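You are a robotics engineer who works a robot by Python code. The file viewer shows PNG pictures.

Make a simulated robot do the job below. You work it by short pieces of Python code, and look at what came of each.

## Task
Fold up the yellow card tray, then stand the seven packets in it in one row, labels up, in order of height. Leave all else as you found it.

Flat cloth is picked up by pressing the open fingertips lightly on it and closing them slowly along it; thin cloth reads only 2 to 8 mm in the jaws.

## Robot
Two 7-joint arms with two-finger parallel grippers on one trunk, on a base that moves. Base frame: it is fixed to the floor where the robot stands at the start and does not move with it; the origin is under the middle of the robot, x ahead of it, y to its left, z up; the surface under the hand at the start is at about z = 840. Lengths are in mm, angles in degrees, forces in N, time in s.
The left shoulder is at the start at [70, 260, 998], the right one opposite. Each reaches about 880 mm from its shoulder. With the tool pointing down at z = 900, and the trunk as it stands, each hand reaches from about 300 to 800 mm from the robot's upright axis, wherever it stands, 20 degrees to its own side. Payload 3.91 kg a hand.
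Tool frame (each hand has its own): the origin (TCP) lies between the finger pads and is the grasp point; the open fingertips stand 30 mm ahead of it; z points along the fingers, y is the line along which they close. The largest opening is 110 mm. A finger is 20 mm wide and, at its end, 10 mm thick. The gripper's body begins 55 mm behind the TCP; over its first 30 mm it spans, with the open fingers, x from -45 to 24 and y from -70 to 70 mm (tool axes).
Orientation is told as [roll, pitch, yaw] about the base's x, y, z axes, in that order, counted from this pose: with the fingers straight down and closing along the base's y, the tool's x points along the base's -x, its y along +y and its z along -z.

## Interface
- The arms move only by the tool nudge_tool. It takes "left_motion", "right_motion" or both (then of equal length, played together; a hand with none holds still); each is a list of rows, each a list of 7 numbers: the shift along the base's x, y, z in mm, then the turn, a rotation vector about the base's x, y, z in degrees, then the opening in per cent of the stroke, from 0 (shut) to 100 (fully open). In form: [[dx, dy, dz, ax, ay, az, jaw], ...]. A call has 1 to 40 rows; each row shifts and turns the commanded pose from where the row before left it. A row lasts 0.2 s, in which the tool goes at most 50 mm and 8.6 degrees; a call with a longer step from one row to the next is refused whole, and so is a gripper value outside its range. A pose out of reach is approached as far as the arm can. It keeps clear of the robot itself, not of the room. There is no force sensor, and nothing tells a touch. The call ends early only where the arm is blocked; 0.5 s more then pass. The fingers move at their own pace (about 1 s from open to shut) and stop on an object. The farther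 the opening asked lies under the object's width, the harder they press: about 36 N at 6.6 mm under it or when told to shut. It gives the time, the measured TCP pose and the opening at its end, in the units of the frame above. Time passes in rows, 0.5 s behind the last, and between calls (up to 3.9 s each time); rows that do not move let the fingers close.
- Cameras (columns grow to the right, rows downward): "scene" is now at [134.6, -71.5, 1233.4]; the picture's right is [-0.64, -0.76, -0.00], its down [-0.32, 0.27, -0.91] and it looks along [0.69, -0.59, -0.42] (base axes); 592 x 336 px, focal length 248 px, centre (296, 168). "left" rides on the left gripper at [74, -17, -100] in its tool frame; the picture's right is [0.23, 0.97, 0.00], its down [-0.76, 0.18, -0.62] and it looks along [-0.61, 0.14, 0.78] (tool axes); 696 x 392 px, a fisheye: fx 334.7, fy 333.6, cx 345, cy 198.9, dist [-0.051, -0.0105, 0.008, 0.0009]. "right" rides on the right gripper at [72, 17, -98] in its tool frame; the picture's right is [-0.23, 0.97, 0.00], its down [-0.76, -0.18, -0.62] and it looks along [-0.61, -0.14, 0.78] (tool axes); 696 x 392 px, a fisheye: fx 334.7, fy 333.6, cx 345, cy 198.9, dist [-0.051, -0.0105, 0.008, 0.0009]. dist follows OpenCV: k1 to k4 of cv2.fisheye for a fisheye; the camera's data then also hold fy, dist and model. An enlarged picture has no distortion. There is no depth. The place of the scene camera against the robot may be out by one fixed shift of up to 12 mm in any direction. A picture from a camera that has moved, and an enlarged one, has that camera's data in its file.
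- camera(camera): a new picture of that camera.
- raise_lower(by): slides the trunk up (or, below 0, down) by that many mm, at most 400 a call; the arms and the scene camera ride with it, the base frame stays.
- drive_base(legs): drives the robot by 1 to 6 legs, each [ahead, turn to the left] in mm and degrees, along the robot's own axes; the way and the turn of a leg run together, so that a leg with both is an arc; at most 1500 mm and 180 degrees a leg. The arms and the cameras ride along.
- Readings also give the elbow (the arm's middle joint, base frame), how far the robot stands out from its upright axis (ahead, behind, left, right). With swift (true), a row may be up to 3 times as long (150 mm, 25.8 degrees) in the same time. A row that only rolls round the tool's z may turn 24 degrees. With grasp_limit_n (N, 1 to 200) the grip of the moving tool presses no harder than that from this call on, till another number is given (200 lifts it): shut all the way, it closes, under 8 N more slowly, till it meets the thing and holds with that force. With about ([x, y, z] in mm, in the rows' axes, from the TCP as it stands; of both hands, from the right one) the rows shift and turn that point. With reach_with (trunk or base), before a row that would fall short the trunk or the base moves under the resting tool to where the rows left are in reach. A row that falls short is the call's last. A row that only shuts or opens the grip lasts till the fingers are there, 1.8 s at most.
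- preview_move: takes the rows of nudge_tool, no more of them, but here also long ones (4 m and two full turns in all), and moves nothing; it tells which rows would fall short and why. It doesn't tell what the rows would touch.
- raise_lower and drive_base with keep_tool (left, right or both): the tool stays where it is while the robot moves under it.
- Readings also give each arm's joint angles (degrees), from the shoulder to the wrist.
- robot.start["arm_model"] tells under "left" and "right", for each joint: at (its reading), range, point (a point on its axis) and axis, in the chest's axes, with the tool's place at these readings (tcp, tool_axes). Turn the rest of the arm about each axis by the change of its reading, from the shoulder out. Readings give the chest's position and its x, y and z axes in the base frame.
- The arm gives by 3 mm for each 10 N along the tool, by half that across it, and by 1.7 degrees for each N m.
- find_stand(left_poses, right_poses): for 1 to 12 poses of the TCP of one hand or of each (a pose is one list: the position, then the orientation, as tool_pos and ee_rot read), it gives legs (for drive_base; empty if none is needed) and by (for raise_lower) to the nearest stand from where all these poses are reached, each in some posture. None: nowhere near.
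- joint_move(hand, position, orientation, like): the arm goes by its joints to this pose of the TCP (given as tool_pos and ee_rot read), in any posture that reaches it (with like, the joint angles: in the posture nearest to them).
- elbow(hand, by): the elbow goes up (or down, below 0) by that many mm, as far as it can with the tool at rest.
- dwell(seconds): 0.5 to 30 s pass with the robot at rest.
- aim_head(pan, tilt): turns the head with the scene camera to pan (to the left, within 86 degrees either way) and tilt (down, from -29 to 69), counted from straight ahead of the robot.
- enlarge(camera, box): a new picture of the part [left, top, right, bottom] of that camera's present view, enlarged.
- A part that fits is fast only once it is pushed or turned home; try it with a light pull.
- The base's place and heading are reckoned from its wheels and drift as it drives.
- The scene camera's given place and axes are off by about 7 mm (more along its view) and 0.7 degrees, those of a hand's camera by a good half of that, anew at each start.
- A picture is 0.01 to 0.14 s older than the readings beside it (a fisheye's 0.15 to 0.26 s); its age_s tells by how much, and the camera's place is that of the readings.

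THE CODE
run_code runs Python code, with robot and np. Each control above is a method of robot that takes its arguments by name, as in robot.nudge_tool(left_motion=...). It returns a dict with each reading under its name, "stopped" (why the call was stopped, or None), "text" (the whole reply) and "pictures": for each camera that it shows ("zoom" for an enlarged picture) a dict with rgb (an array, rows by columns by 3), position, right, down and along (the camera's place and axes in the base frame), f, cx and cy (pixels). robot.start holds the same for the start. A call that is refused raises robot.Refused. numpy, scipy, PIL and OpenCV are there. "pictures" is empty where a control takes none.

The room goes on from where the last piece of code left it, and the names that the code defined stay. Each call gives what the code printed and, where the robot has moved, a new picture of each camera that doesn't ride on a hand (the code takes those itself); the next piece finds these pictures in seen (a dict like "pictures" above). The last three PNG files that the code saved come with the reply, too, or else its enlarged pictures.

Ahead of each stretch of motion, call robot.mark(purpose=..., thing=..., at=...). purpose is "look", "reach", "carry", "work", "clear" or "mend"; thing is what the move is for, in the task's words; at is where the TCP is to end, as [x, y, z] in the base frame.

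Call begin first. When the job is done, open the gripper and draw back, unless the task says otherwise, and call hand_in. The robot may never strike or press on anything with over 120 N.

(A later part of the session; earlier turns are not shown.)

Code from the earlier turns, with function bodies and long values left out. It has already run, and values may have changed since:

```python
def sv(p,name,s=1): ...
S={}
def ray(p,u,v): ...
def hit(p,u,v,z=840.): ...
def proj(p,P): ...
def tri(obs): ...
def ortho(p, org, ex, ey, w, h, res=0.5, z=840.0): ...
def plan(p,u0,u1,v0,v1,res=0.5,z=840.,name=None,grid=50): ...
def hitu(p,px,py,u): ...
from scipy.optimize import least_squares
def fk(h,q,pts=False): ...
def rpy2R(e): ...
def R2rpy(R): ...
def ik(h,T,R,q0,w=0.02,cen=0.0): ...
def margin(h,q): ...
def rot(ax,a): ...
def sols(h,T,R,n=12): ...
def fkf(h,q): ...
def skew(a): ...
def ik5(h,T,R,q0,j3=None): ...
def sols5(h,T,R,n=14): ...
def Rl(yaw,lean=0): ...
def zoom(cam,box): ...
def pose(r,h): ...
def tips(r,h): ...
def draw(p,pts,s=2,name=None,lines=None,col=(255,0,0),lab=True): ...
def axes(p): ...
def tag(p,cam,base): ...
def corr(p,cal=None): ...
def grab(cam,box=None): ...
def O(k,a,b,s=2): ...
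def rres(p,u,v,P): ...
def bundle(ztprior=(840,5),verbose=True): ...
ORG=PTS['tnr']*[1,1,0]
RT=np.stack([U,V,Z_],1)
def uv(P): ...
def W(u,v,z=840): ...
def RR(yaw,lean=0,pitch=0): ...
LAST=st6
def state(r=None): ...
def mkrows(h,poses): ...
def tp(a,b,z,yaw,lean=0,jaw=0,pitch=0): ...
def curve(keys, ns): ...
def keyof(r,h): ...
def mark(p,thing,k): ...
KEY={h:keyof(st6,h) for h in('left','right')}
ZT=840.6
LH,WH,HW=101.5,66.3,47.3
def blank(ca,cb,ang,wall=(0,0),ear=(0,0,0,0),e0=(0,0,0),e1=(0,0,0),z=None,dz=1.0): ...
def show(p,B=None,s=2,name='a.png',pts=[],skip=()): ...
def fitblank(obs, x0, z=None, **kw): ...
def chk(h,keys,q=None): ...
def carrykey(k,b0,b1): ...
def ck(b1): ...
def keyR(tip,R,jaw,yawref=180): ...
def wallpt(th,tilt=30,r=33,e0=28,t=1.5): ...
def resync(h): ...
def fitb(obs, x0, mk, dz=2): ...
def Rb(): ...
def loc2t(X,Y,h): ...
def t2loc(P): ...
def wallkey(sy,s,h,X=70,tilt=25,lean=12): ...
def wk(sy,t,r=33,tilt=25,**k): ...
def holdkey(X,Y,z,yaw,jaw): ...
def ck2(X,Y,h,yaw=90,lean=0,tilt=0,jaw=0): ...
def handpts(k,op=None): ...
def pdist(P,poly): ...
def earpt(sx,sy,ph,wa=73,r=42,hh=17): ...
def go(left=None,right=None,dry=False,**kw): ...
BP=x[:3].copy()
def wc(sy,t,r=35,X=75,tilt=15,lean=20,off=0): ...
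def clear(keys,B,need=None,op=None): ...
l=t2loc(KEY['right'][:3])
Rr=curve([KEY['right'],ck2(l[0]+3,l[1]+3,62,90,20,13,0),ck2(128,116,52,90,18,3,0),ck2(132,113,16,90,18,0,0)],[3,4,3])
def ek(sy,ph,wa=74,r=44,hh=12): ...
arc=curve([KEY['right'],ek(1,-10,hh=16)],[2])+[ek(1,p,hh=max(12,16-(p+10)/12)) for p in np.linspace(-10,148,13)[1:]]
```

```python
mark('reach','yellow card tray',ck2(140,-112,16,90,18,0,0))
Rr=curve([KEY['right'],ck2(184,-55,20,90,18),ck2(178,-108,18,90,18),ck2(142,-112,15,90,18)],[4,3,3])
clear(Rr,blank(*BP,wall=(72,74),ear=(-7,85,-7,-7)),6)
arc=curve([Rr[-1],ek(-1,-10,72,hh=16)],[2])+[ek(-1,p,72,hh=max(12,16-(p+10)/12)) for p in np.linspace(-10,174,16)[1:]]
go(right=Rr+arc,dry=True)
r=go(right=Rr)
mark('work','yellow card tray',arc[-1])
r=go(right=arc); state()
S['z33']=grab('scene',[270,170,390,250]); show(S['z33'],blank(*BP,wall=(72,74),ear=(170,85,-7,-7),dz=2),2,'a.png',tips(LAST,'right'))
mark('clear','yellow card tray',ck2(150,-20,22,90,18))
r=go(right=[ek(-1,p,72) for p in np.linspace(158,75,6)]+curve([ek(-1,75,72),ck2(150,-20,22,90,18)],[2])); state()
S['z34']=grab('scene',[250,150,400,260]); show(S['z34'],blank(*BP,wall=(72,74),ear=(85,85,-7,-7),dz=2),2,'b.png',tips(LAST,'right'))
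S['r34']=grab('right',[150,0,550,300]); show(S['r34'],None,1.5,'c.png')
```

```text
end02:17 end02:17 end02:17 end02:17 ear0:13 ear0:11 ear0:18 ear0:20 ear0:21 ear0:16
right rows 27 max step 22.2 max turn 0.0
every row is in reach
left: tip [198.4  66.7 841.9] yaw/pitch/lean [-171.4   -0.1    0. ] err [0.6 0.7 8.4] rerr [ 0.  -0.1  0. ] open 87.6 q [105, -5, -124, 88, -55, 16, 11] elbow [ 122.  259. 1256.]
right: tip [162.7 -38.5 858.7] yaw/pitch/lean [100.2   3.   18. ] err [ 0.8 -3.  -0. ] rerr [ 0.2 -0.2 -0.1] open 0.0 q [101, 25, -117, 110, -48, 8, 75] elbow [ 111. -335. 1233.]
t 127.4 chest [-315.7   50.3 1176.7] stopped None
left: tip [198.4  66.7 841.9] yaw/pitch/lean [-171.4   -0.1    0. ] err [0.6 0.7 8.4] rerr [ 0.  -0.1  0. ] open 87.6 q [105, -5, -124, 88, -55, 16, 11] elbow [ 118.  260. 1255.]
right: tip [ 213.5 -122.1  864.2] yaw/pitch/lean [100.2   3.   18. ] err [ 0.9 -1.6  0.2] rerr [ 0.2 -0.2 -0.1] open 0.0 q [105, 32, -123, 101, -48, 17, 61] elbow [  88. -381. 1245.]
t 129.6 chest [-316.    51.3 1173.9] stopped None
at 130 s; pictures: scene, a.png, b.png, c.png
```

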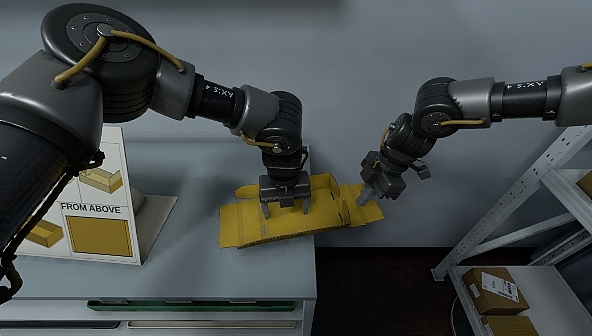

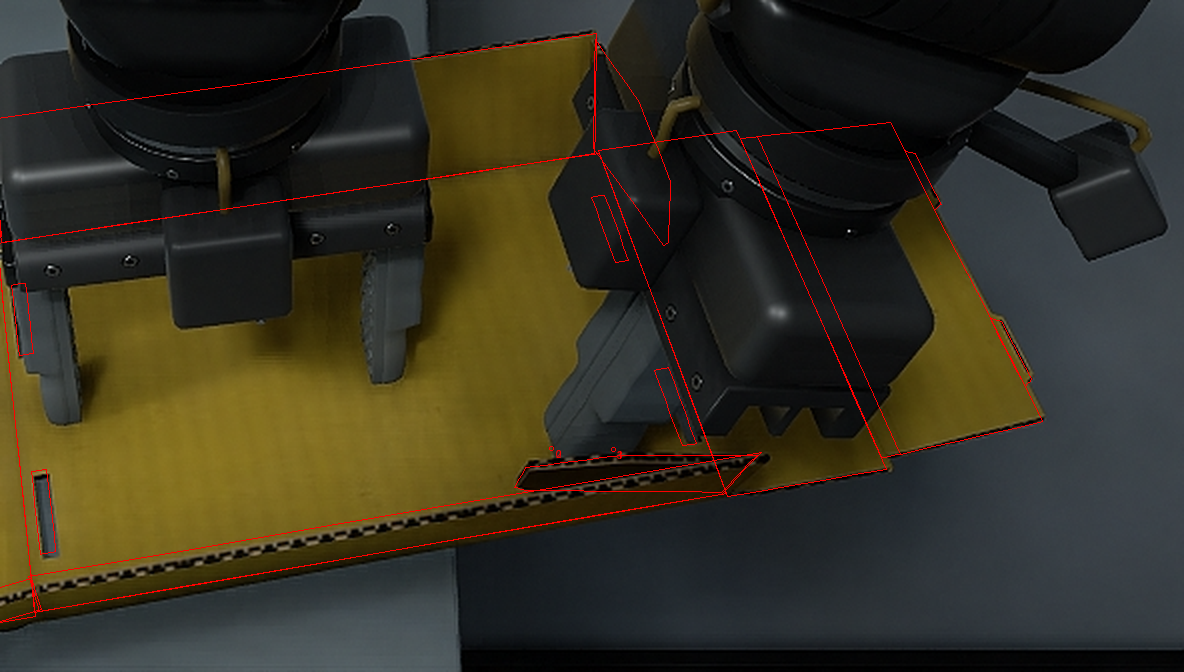

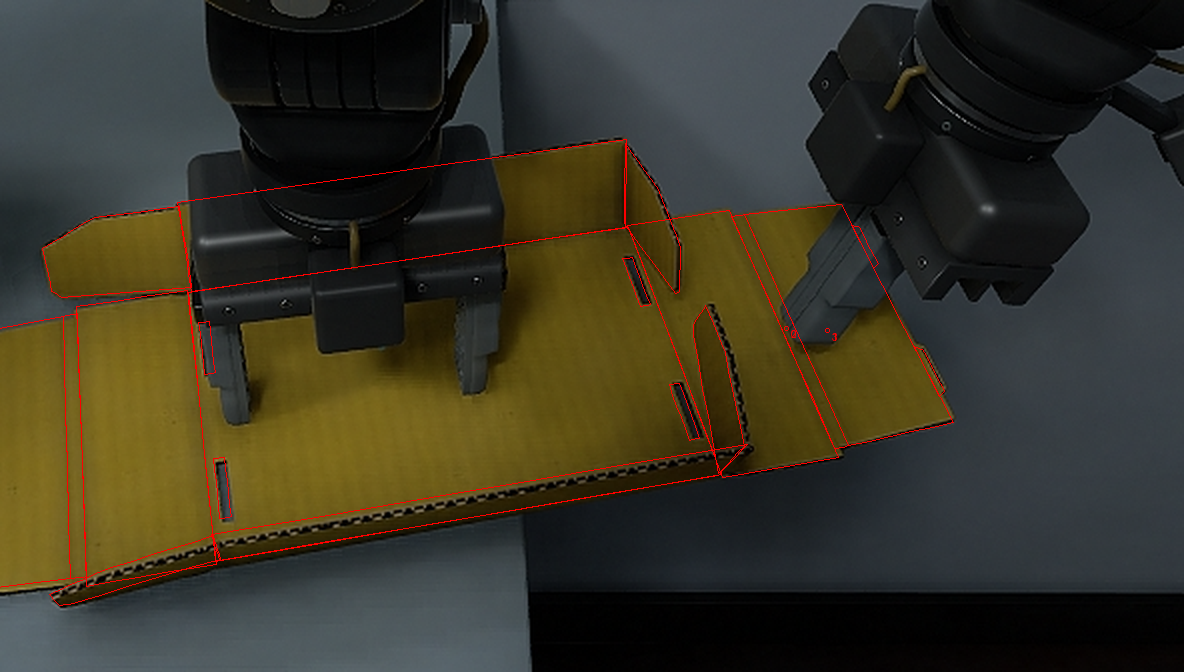

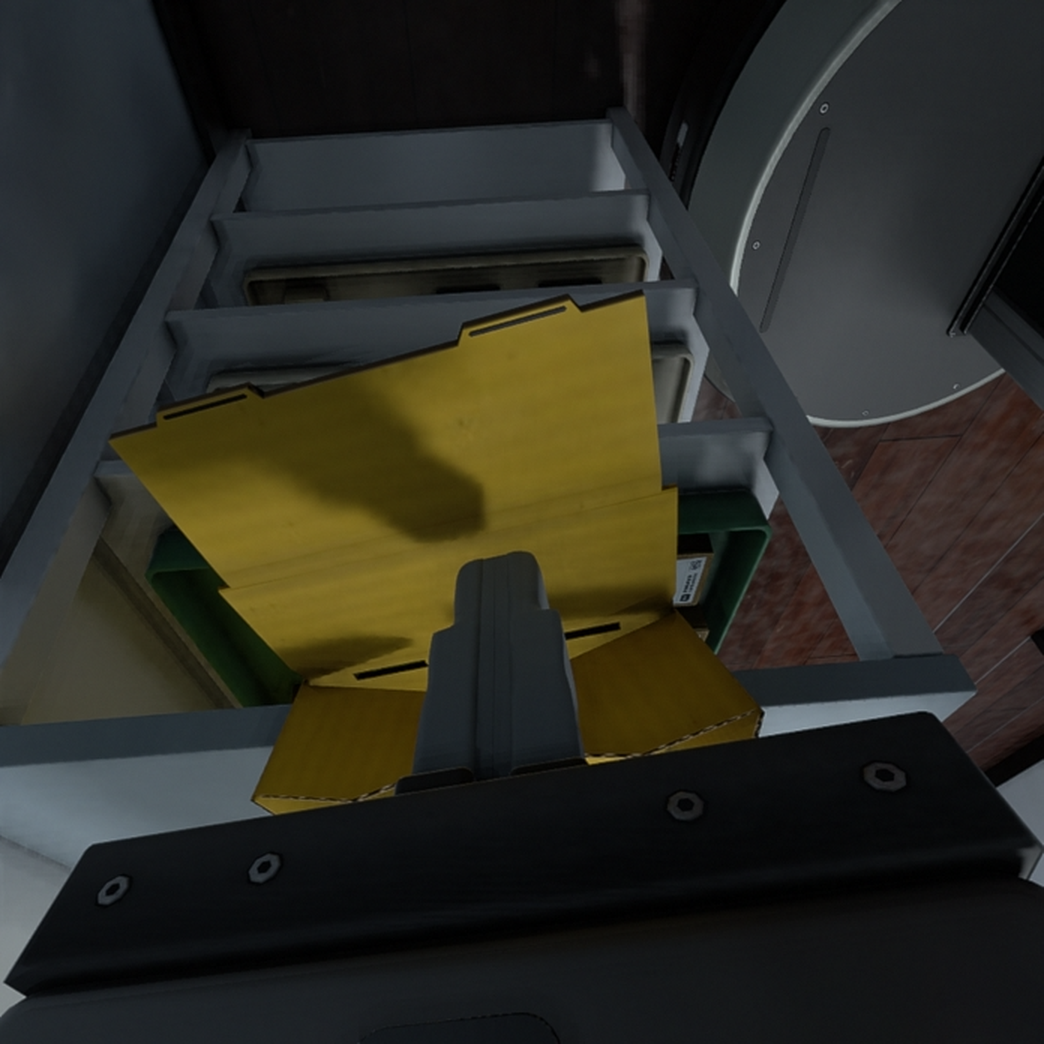

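```python
def endkey(s,h,lam,w,Y=0):
    a=np.radians(lam)
    return ck2(LH+s-w/2*np.cos(a),Y,h+w/2*np.sin(a),180,lam,0,w/1.1)
def up(th,r=80,w=40):
    a=np.radians(th); return endkey(r*np.cos(a)+1.5*np.sin(a),r*np.sin(a)-1.5*np.cos(a)-w-10,90,w)
B=blank(*BP,wall=(68,74),ear=(85,85,-7,-7))
mark('reach','yellow card tray',up(-7))
Rr=curve([KEY['right'],ck2(200,-12,55,125,42,0,20),ck2(238,0,10,165,76,0,36),endkey(125,-58,90,40),up(-7)],[6,7,5,3])
clear(Rr,B,5)
k=KEY['left'].copy(); k1=k.copy(); k1[2]=851
L=[k]*2+curve([k,k1,holdkey(-58,0,852,180,40),holdkey(-58,0,849,180,40),holdkey(-58,0,833.5,180,40)],[3,5,2,4])
P1=[up(t) for t in np.linspace(-7,90,15)[1:]]
roll=curve([(2,30,90,40),(2,29,45,40),(2,26,20,40),(2,24,10,40)],[7,4,2]); roll=[endkey(*q[:4]) for q in roll]
go(left=L,right=Rr+P1,dry=True)
r=go(left=L,right=Rr); state()
go(right=P1+roll+[endkey(2,13,0,9)],dry=True)
S['z35']=grab('scene',[250,150,450,280]); show(S['z35'],blank(*BP,wall=(68,74),ear=(85,85,-7,-7),dz=2),2,'b.png',tips(LAST,'right'))
```

```text
end02:28 end02:35 end02:40 end02:43 end02:44 end02:44 end02:42 end02:40 end02:39 end02:39 end02:38 end02:39 end02:39 end02:36 end02:32 end02:30 end02:27 end02:25 end02:17 end02:10 end02:10
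left rows 35 max step 8.0 max turn 0.6
right rows 35 max step 19.9 max turn 8.2
every row is in reach
left: tip [192.4  89.5 842. ] yaw/pitch/lean [-169.3   -0.1    0.1] err [-0.9  2.   8.5] rerr [ 0.1 -0.1 -0. ] open 43.4 q [105, -1, -124, 92, -56, 14, 13] elbow [ 125.  285. 1255.]
right: tip [ 238.4 -148.1  800.8] yaw/pitch/lean [-179.7   10.9   90.2] err [ 0.7 -1.  -0.1] rerr [ 0.3 -0.3  0.2] open 39.1 q [56, 34, -98, 44, 8, 89, -31] elbow [  31. -390.  985.]
t 134.2 chest [-315.5   50.3 1176. ] stopped None
right rows 28 max step 17.2 max turn 10.0
every row is in reach
at 134 s; pictures: scene, b.png
```

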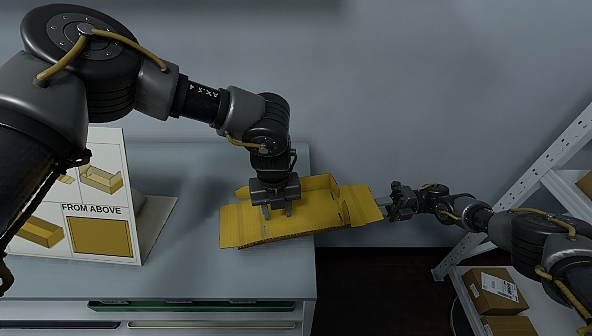

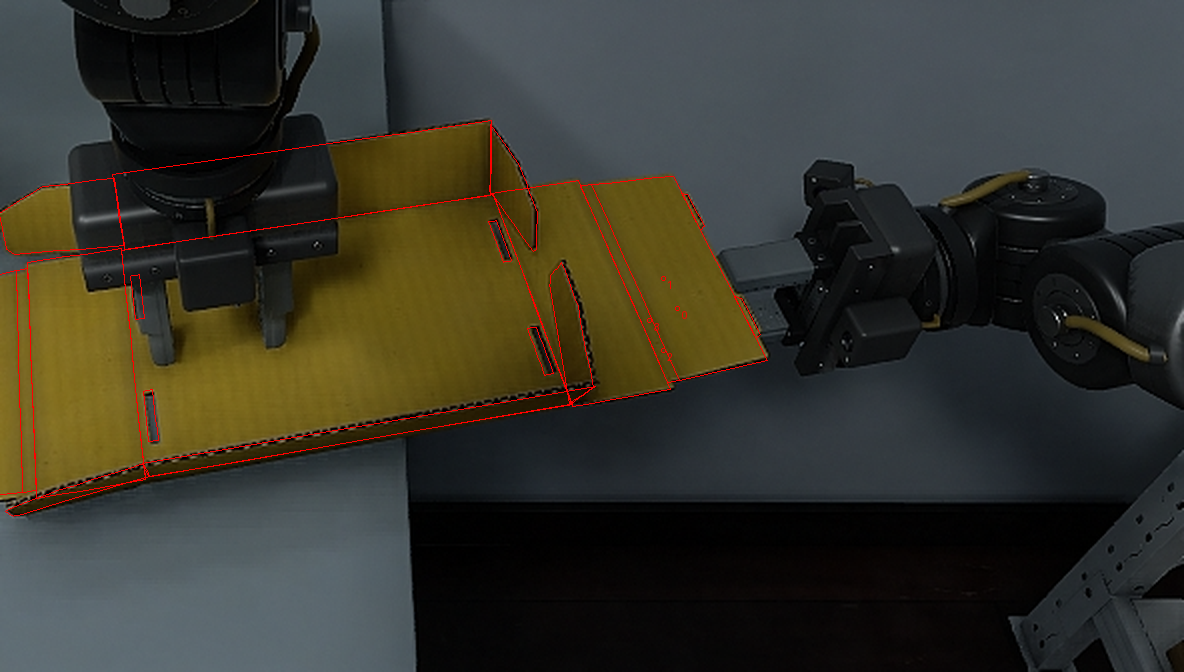

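```python
mark('work','yellow card tray',endkey(3,30,90,40))
P1=[up(t) for t in np.linspace(-7,84,14)[1:]]+[endkey(3,30,90,40)]
r=go(right=P1); state()
S['z36']=grab('scene',[280,150,400,240]); show(S['z36'],blank(*BP,wall=(68,74),ear=(90,90,-7,-7),e0=(88,10,10),dz=2),2,'b.png',tips(LAST,'right'))
S['r36']=grab('right',[200,50,480,300]); show(S['r36'],None,1.5,'a.png')
S['l36']=grab('left'); show(S['l36'],None,2,'c.png')
```

```text
left: tip [192.4  89.4 842. ] yaw/pitch/lean [-169.2   -0.1    0.1] err [-0.8  1.9  8.5] rerr [ 0.1 -0.1  0.1] open 43.4 q [105, -1, -124, 92, -56, 14, 13] elbow [ 125.  285. 1255.]
right: tip [224.5 -74.5 893.1] yaw/pitch/lean [-179.8   10.9   90.2] err [ 1.  -2.3  1. ] rerr [ 0.2 -0.2  0.2] open 39.5 q [65, 41, -100, 74, 6, 67, -27] elbow [  41. -430. 1045.]
t 137.5 chest [-315.5   49.9 1176. ] stopped None
at 137 s; pictures: scene, b.png, a.png, c.png
```

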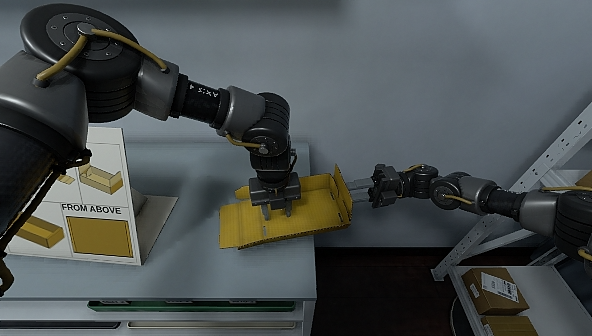

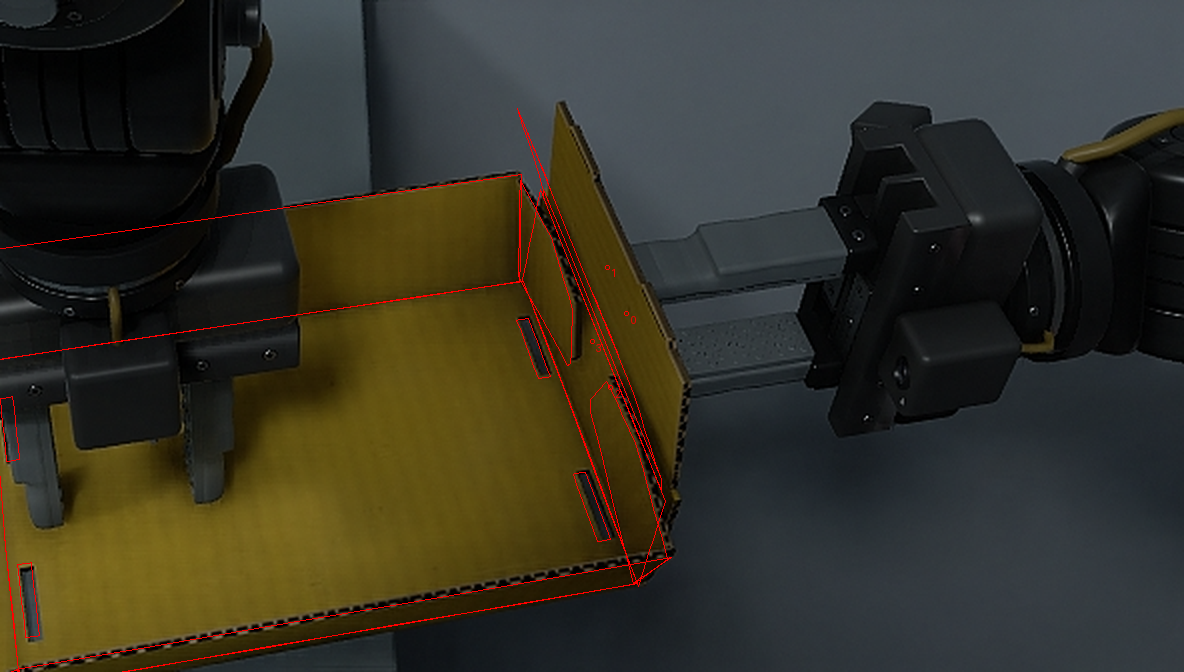

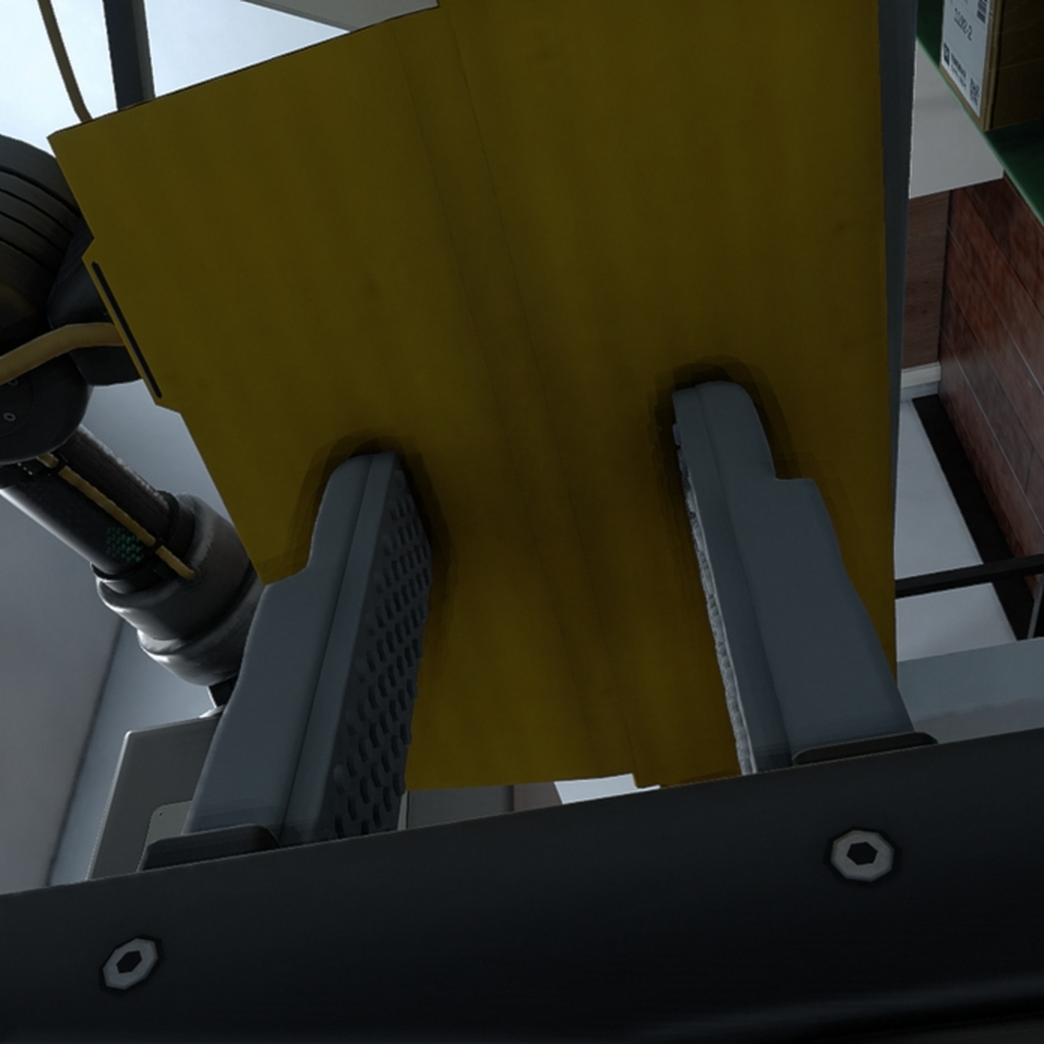

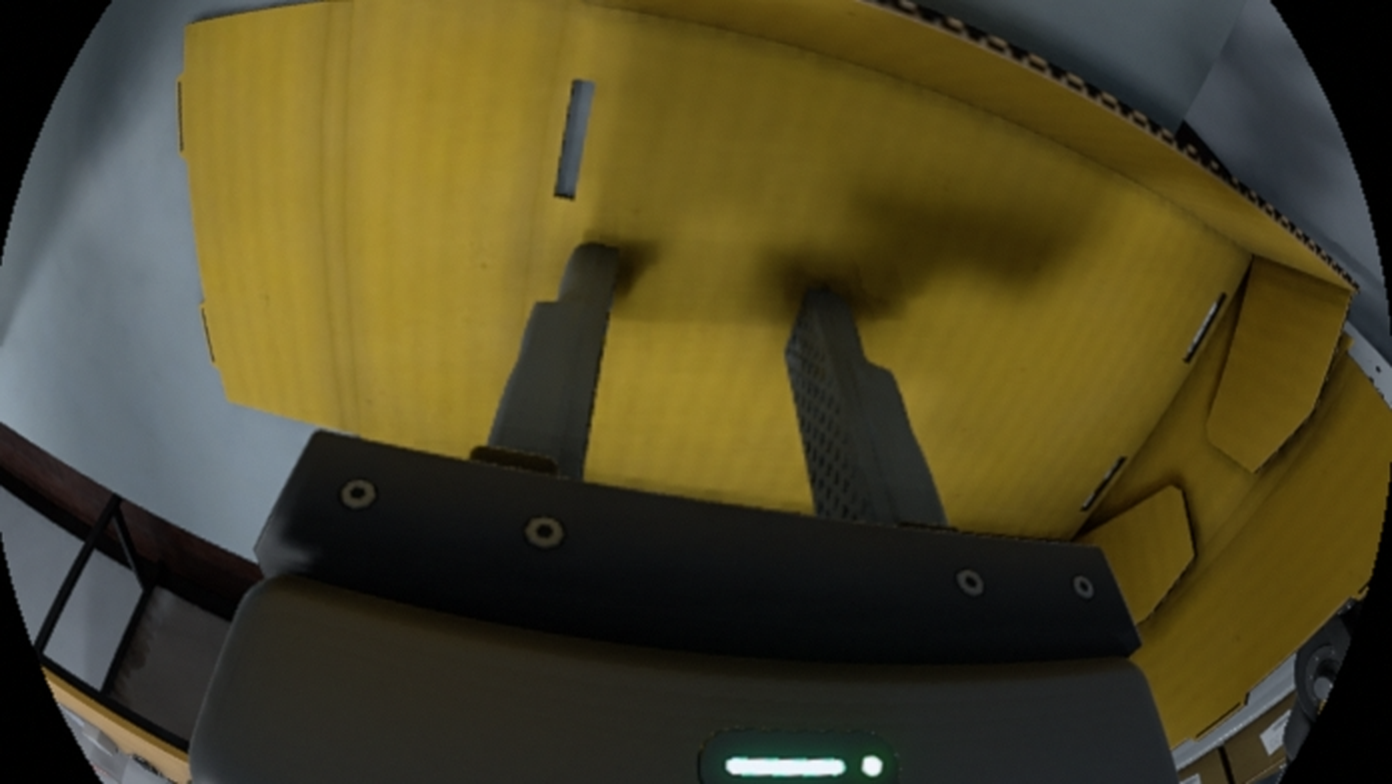

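```python
mark('work','yellow card tray',endkey(0,28,40,40))
roll=curve([(3,30,90,40),(0,30,78,40),(0,28,40,40)],[3,7]); roll=[endkey(*q[:4]) for q in roll]
r=go(right=roll); state()
S['z37']=grab('scene',[280,150,400,240]); show(S['z37'],None,2,'b.png',tips(LAST,'right'))
S['r37']=grab('right',[200,50,480,300]); show(S['r37'],None,1.5,'a.png')
S['l37']=grab('left'); show(S['l37'],None,2,'c.png')
```

```text
left: tip [192.4  89.4 842. ] yaw/pitch/lean [-169.2   -0.2    0. ] err [-0.8  1.9  8.5] rerr [ 0.  -0.2  0.1] open 43.4 q [104, -2, -124, 92, -55, 13, 13] elbow [ 125.  283. 1261.]
right: tip [222.5 -57.2 885.3] yaw/pitch/lean [-171.9    6.9   39.9] err [ 2.4 -3.1  2.3] rerr [ 0.4  0.1 -0.1] open 39.4 q [100, 34, -124, 95, -26, 29, -28] elbow [  90. -392. 1224.]
t 139.8 chest [-316.6   51.5 1185.9] stopped None
at 140 s; pictures: scene, b.png, a.png, c.png
```

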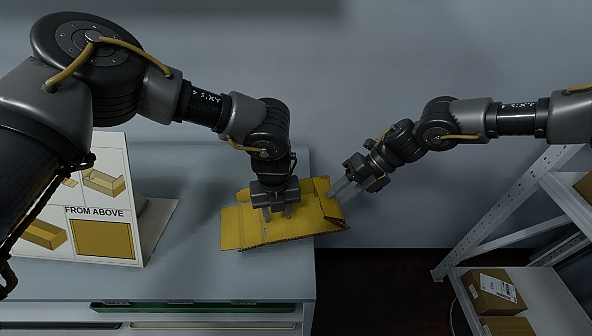

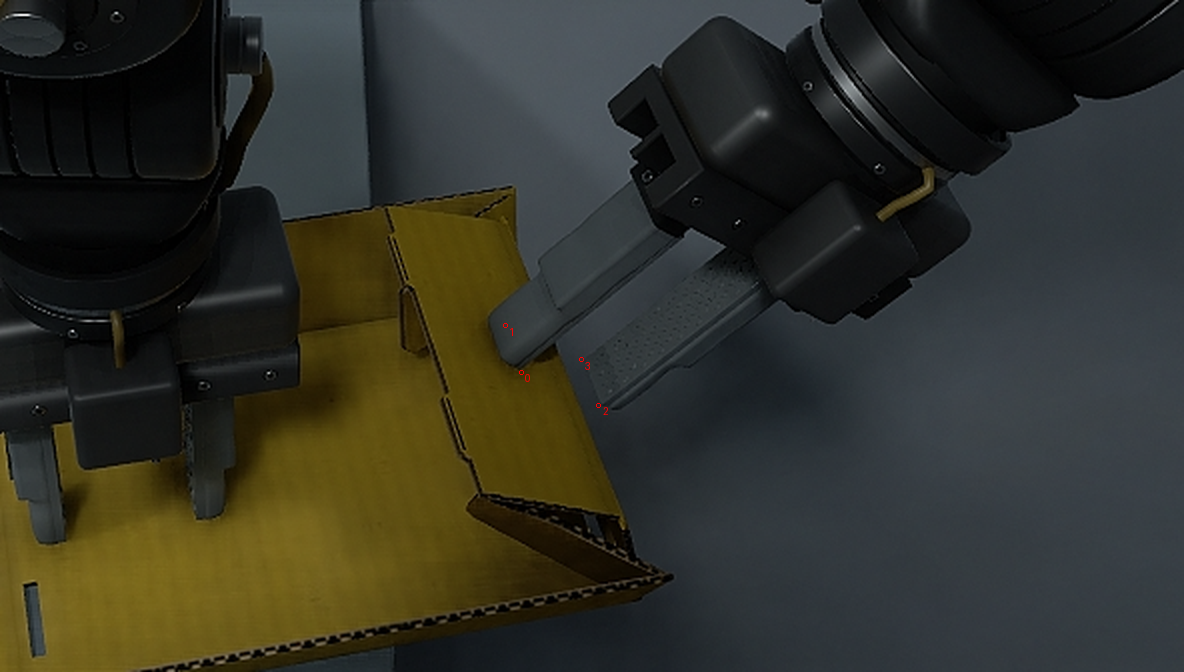

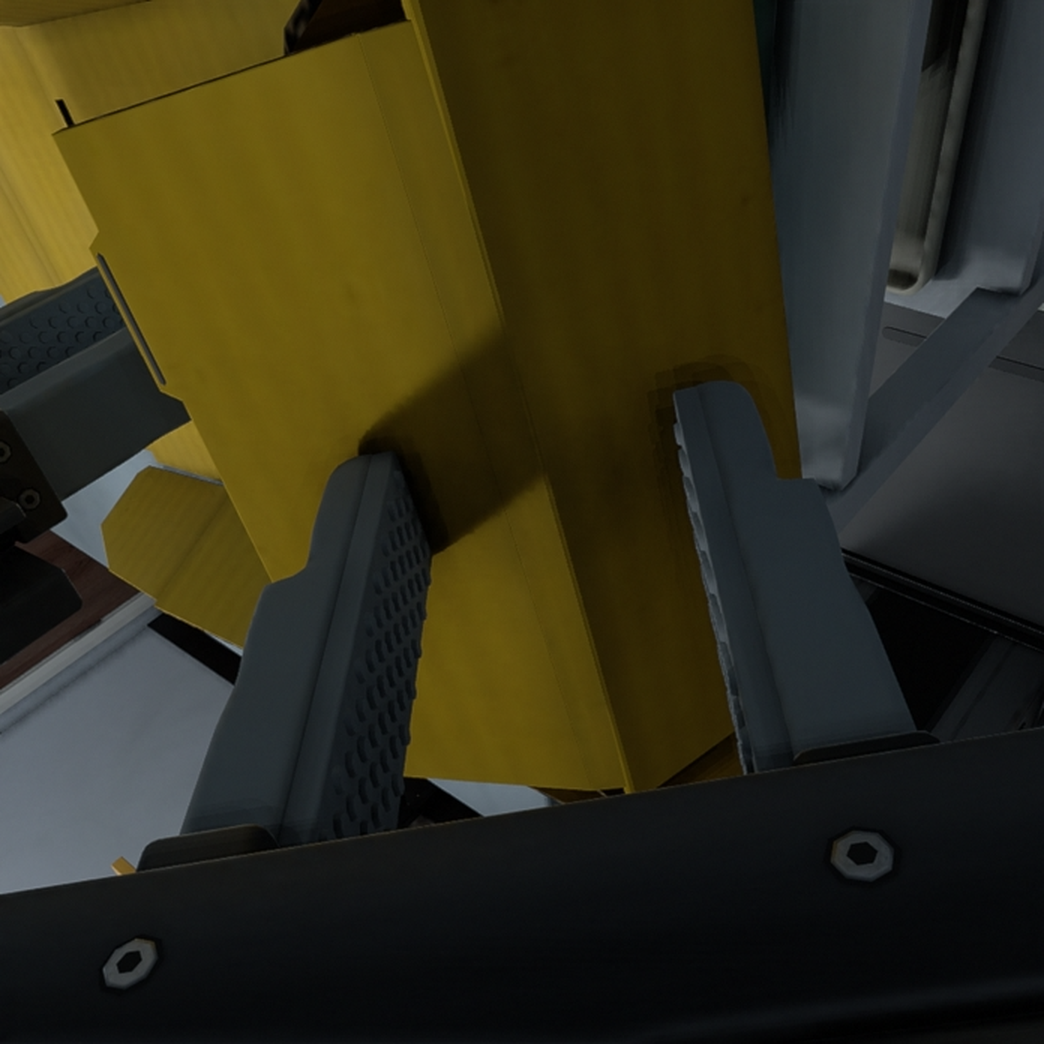

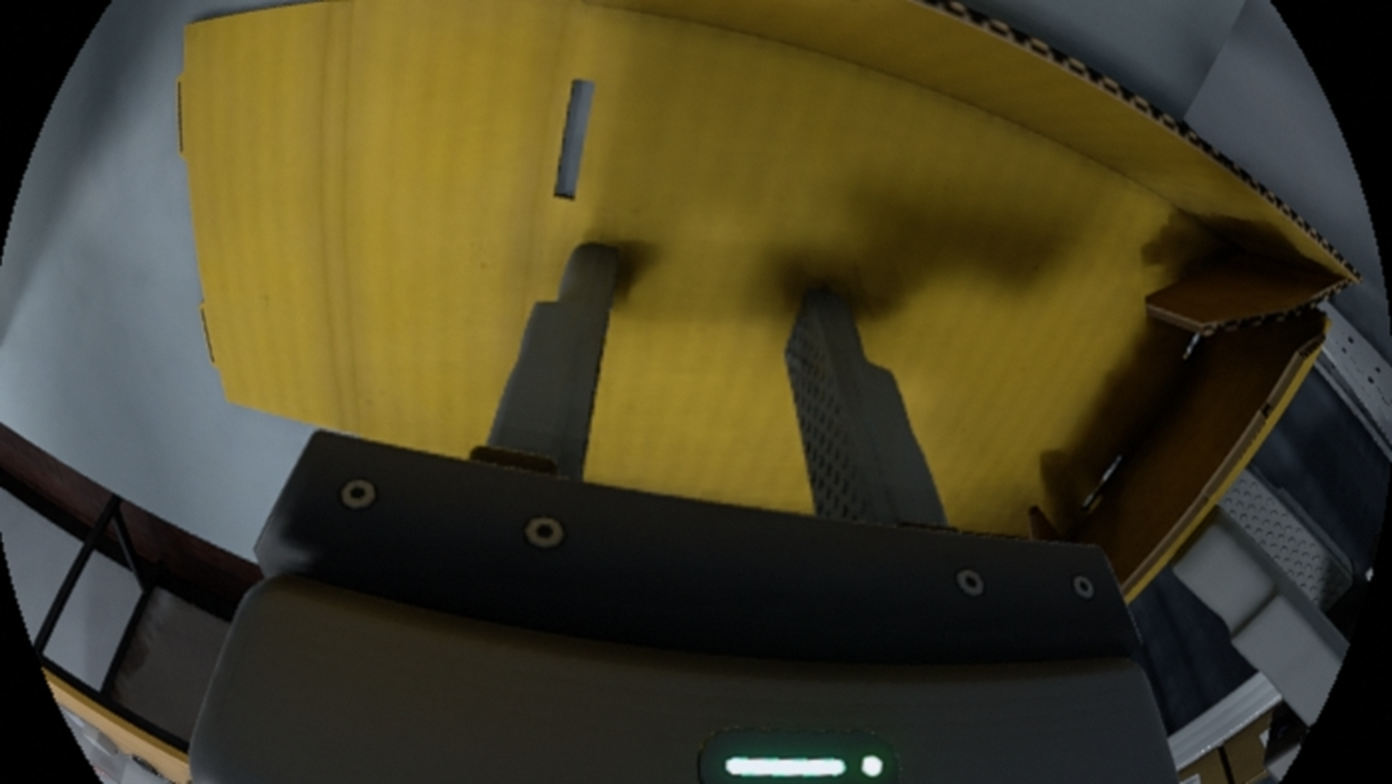

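```python
z=S['z37']; p=S['r37']
ob=[(z,479/2,497/2,'end02',3),(z,386/2,209/2,'end02',2),(z,627/2,528/2,'end00',3),(z,505/2,218/2,'end00',2),(z,671/2,577/2,'wall0',2),(z,514/2,188/2,'wall1',2),(z,478/2,498/2,'ear0',3),(z,406/2,288/2,'ear1',3),(z,27/2,584/2,'slot-1-1',1),(z,638/2,592/2,'floor',1),
 (p,55/1.5,133/1.5,'end02',2),(p,408/1.5,22/1.5,'end01',1)]
x=fitb(ob,[*BP,68,72,140,140,100,40,40],lambda y:dict(wall=y[:2],ear=(y[2],y[3],-7,-7),e0=y[4:7]),dz=1.4)
B=blank(*x[:3],wall=x[3:5],ear=(x[5],x[6],-7,-7),e0=x[7:10],dz=1.4)
show(z,B,2,'b.png')
for i,t in enumerate(tips(LAST,'right')): print(i,t2loc(uv(t))-[LH,0,0])
for k in('end00','end01','end02'): print(k,t2loc(uv(B[k][2]))-[LH,0,0])
S['z37b']=grab('scene',[315,200,365,240]); show(S['z37b'],None,2,'a.png')
```

```text
blank [203.4  29.1  11.1  68.   65.2 143.4 146.3 102.7  26.8  30.4] max res 2.1
0 [-27.   -8.1  56. ]
1 [-26.9  11.9  56. ]
2 [ 3.  -8.2 30.5]
3 [ 3.1 11.8 30.5]
end00 [-9.9 67.2 47.8]
end01 [-13.7  63.   52.4]
end02 [-57.3  60.1  68.5]
at 140 s; pictures: b.png, a.png
```

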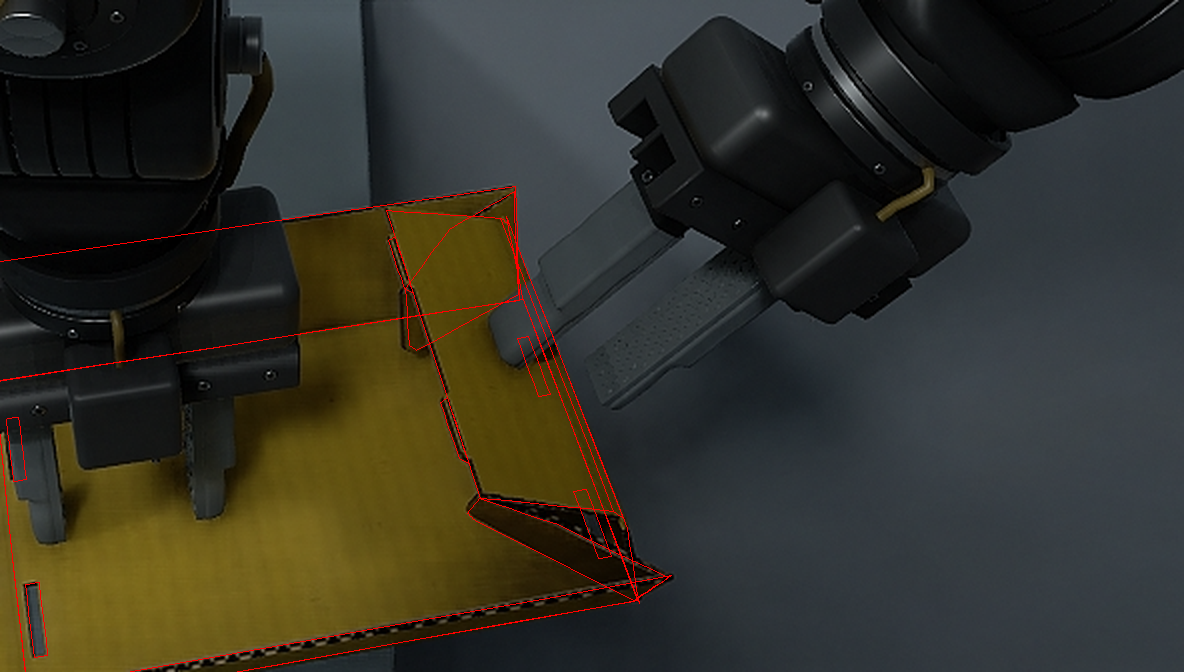

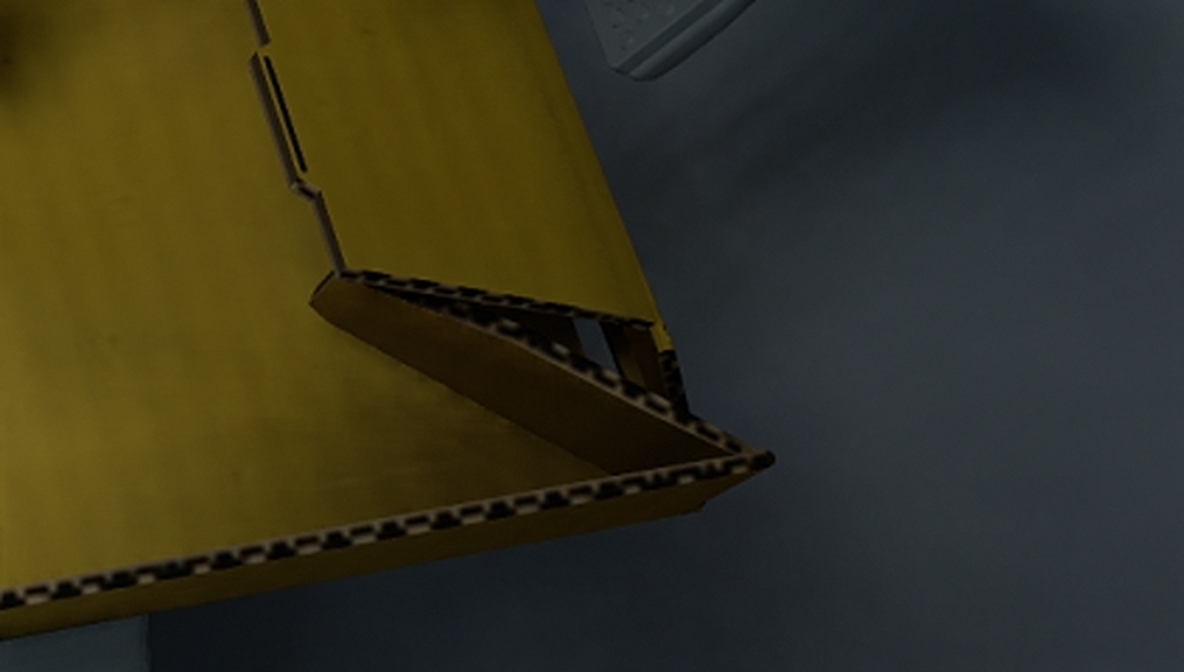

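```python
OFF=np.array([2.7,1.7])
def bkey(Bp,lam,w=39.4,jaw=None):
    a=np.radians(lam); A=np.array(Bp)-OFF-w*np.array([-np.cos(a),np.sin(a)])
    k=endkey(A[0],A[1],lam,w); k[5]=40/1.1 if jaw is None else jaw; return k
def Bpt(beta,c1=87.5,r3=28):
    d=lambda a:np.array([np.cos(np.radians(a)),np.sin(np.radians(a))])
    return 49*d(c1)+6*d(c1+beta/2)+r3*d(c1+beta)+1.5*d(c1+beta-90)
def lamfor(Bp,sA=3.0,w=39.4): return np.degrees(np.arccos(np.clip((sA-Bp[0])/w,-1,1)))
pts=[(-27,56),(-19,60.5),(-11,63.5),(-3,69),(1,75),(-4,83)]
ks=[bkey(b,lamfor(b,3.3)) for b in pts[1:]]
mark('mend','yellow card tray',ks[-1])
Rr=curve([KEY['right']]+ks,[3,3,3,2,2])
r=go(right=Rr); state()
for i,t in enumerate(tips(LAST,'right')): print(i,t2loc(uv(t))-[LH,0,0])
S['z38']=grab('scene',[280,150,400,240]); show(S['z38'],None,2,'b.png',tips(LAST,'right'))
S['l38']=grab('left'); show(S['l38'],None,2,'c.png')
```

```text
left: tip [192.5  89.2 842. ] yaw/pitch/lean [-169.2   -0.1    0. ] err [-0.8  1.7  8.5] rerr [ 0.  -0.1  0.1] open 43.4 q [104, -2, -124, 92, -55, 13, 13] elbow [ 125.  283. 1261.]
right: tip [224.  -68.  902.9] yaw/pitch/lean [-177.5   10.9   79.2] err [ 1.7 -1.7 -1.1] rerr [ 0.2 -0.4  0.4] open 39.4 q [75, 43, -107, 81, -3, 58, -31] elbow [  46. -440. 1096.]
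t 143.0 chest [-316.    51.7 1186. ] stopped None
0 [-4.6 -9.  80.2]
1 [-4.8 11.  80.3]
2 [ 2.6 -8.6 41.4]
3 [ 2.5 11.4 41.6]
at 143 s; pictures: scene, b.png, c.png
```

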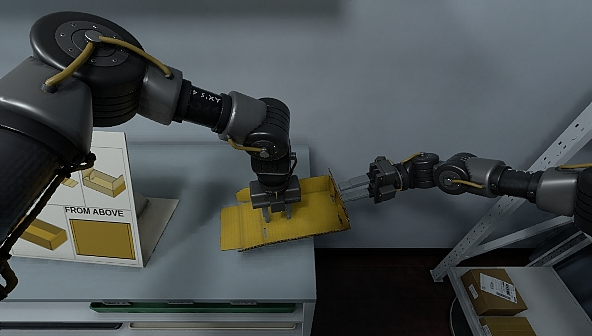

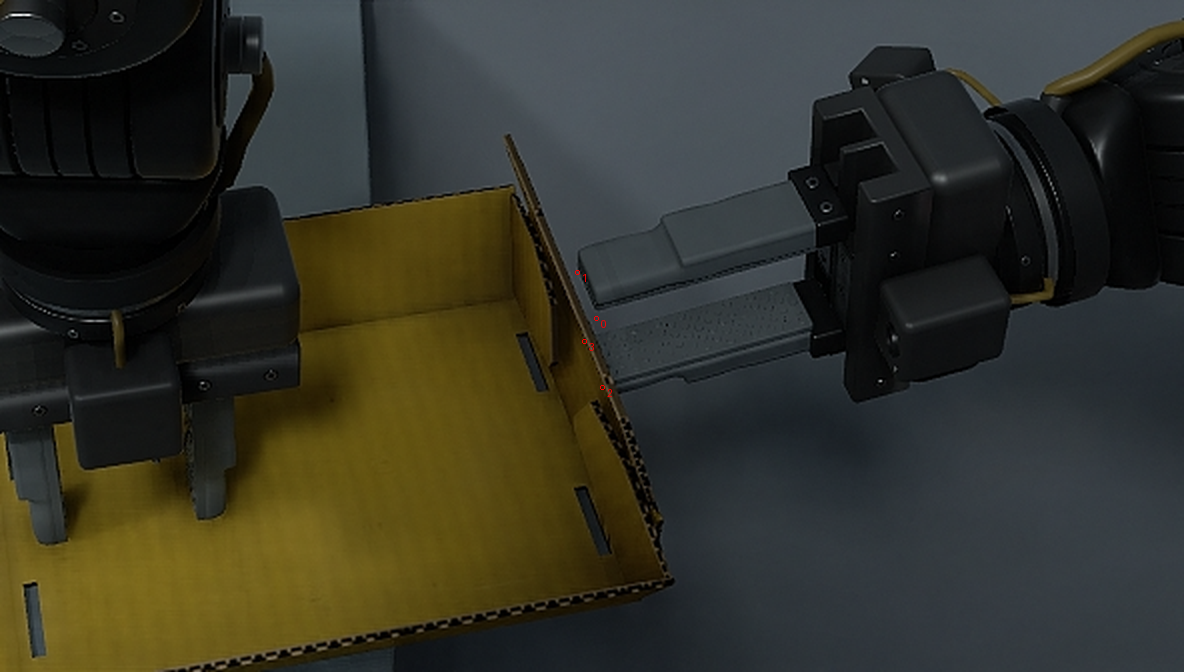

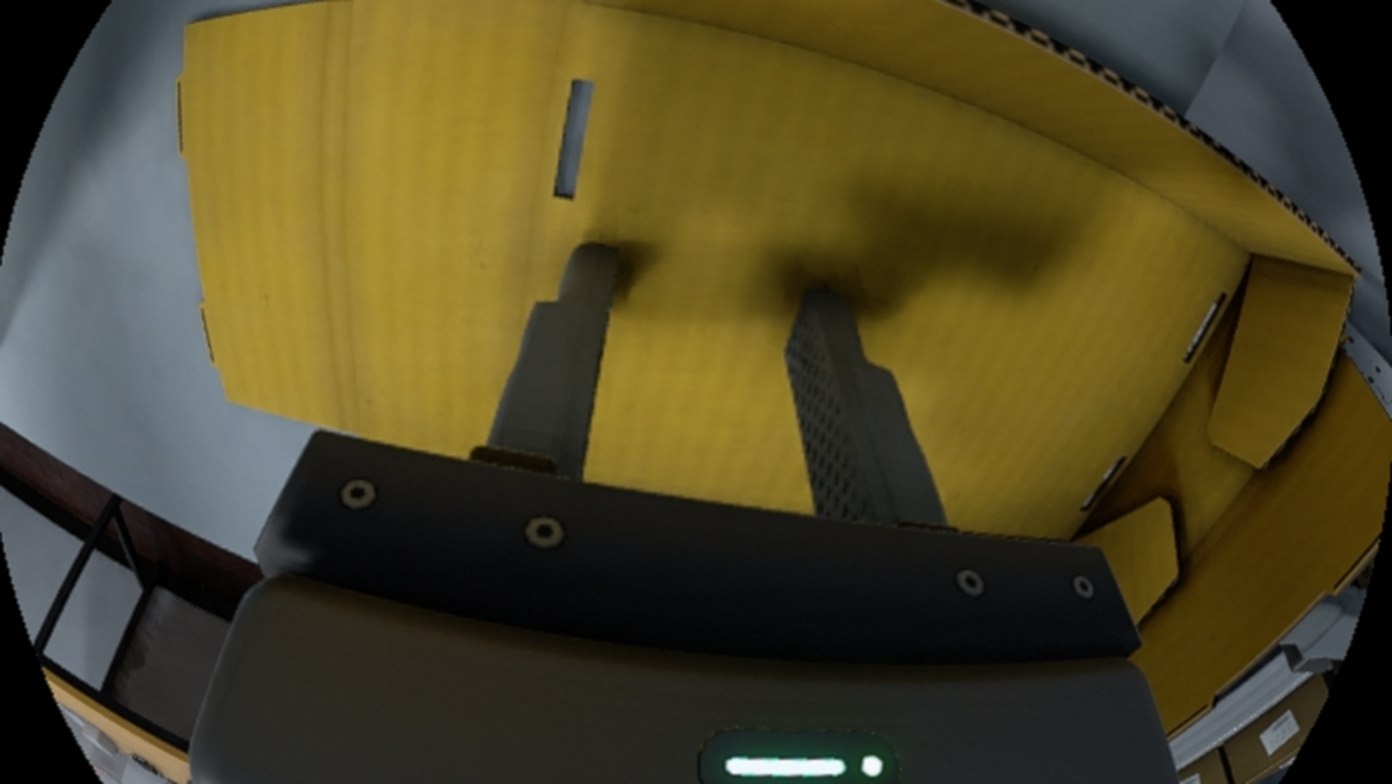

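```python
def rollkey(beta,c1=87,r3=27.6,lam=None):
    global OFF
    OFF=np.array([np.interp(beta,[25,70],[2.1,3.0]),np.interp(beta,[25,70],[-1.0,2.2])])
    b=Bpt(beta,c1,r3); return bkey(b,lamfor(b,3.3) if lam is None else lam)
mark('work','yellow card tray',rollkey(75))
Rr=curve([KEY['right'],rollkey(27)],[2])+[rollkey(b) for b in np.linspace(27,75,7)[1:]]
r=go(right=Rr); state()
for i,t in enumerate(tips(LAST,'right')): print(i,t2loc(uv(t))-[LH,0,0])
print(Bpt(75,87,27.6))
S['z39']=grab('scene',[300,165,380,235]); show(S['z39'],None,2,'b.png',tips(LAST,'right'))
S['l39']=grab('left'); show(S['l39'],None,2,'c.png')
```

```text
left: tip [192.5  89.1 842. ] yaw/pitch/lean [-169.2   -0.2    0.1] err [-0.7  1.6  8.5] rerr [ 0.1 -0.2  0.1] open 43.4 q [104, -2, -124, 92, -55, 13, 13] elbow [ 126.  281. 1262.]
right: tip [220.5 -57.6 893.4] yaw/pitch/lean [-171.9    6.9   40.3] err [ 0.2 -2.8  2.5] rerr [ 0.2  0.  -0.1] open 40.0 q [100, 34, -123, 96, -27, 29, -28] elbow [  88. -396. 1225.]
t 145.1 chest [-315.3   50.6 1183.7] stopped None
0 [-27.1 -10.2  64.5]
1 [-27.1   9.8  64.5]
2 [  3.2 -10.3  38.3]
3 [ 3.2  9.7 38.3]
[-26.6  63.8]
at 145 s; pictures: scene, b.png, c.png
```

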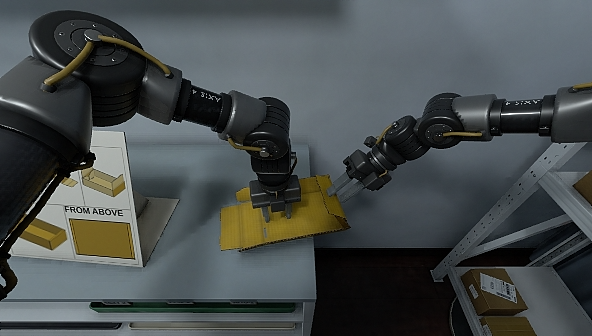

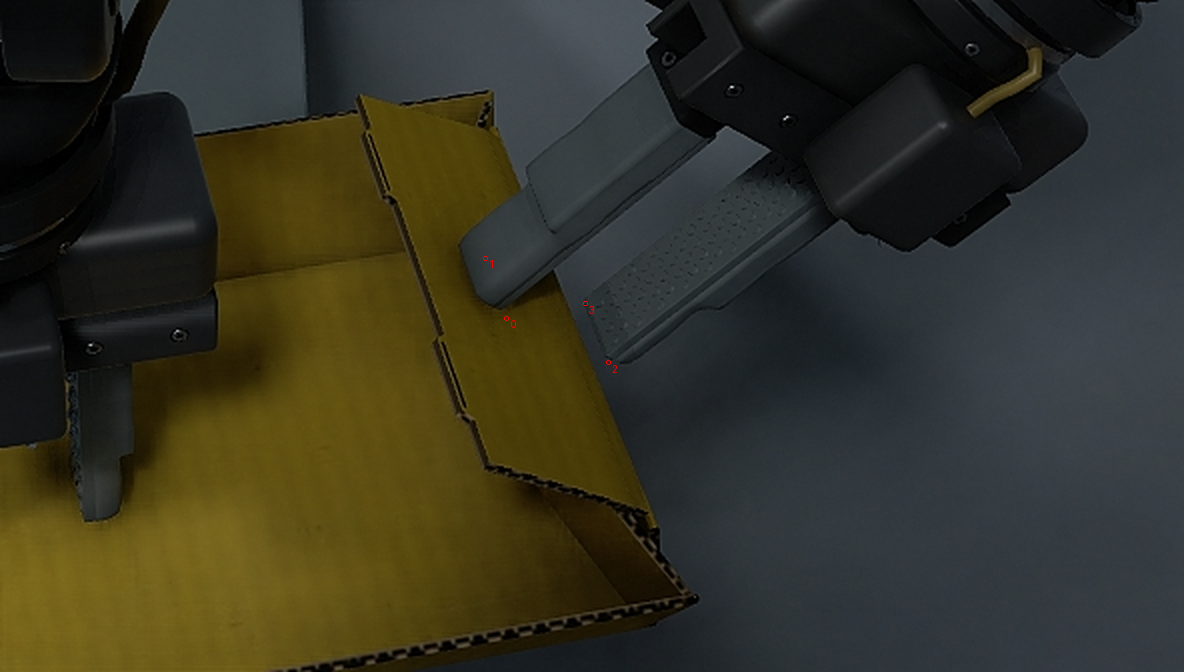

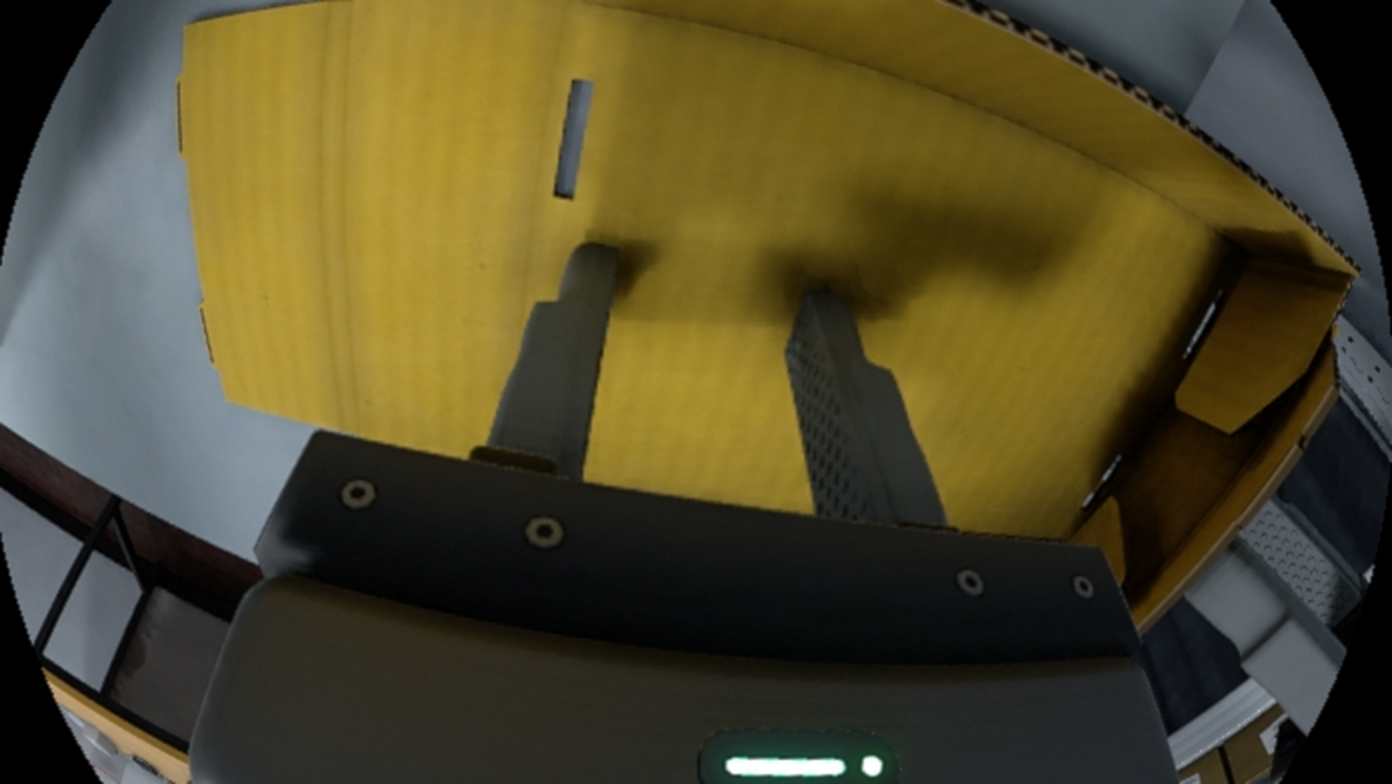

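```python
z=S['z39']; l=S['l39']
S['l39z']=grab('left',[540,110,690,330]); 
ob=[(z,487/2,468/2,'end02',3),(z,359/2,96/2,'end02',2),(z,657/2,530/2,'end00',3),(z,497/2,129/2,'end00',2),(z,695/2,599/2,'wall0',2),(z,491/2,92/2,'wall1',2),(z,656/2,620/2,'floor',1)]
def fit2(ob,x0):
    def f(y):
        B=blank(203.4,29.1+y[5],11.1,wall=y[:2],e0=y[2:5],dz=1.4); return np.concatenate([rres(corr(p),u,v,B[k][i]) for p,u,v,k,i in ob]+[[(y[3]-y[4])*0.03]])
    s=least_squares(f,x0); print(s.x,np.abs(s.fun).max()); return s.x
y=fit2(ob,[68,68,90,35,35,0])
B=blank(203.4,29.1+y[5],11.1,wall=y[:2],ear=(108,108,-7,-7),e0=y[2:5],dz=1.4)
show(z,B,2,'b.png'); show(S['l39z'],B,2,'a.png')
S['r39']=grab('right',[200,0,480,330]); show(S['r39'],B,1.5,'c.png')
```

```text
[66.8 63.1 97.8 27.5 23.7 -0.3] 1.2490428586240228
at 145 s; pictures: b.png, a.png, c.png
```

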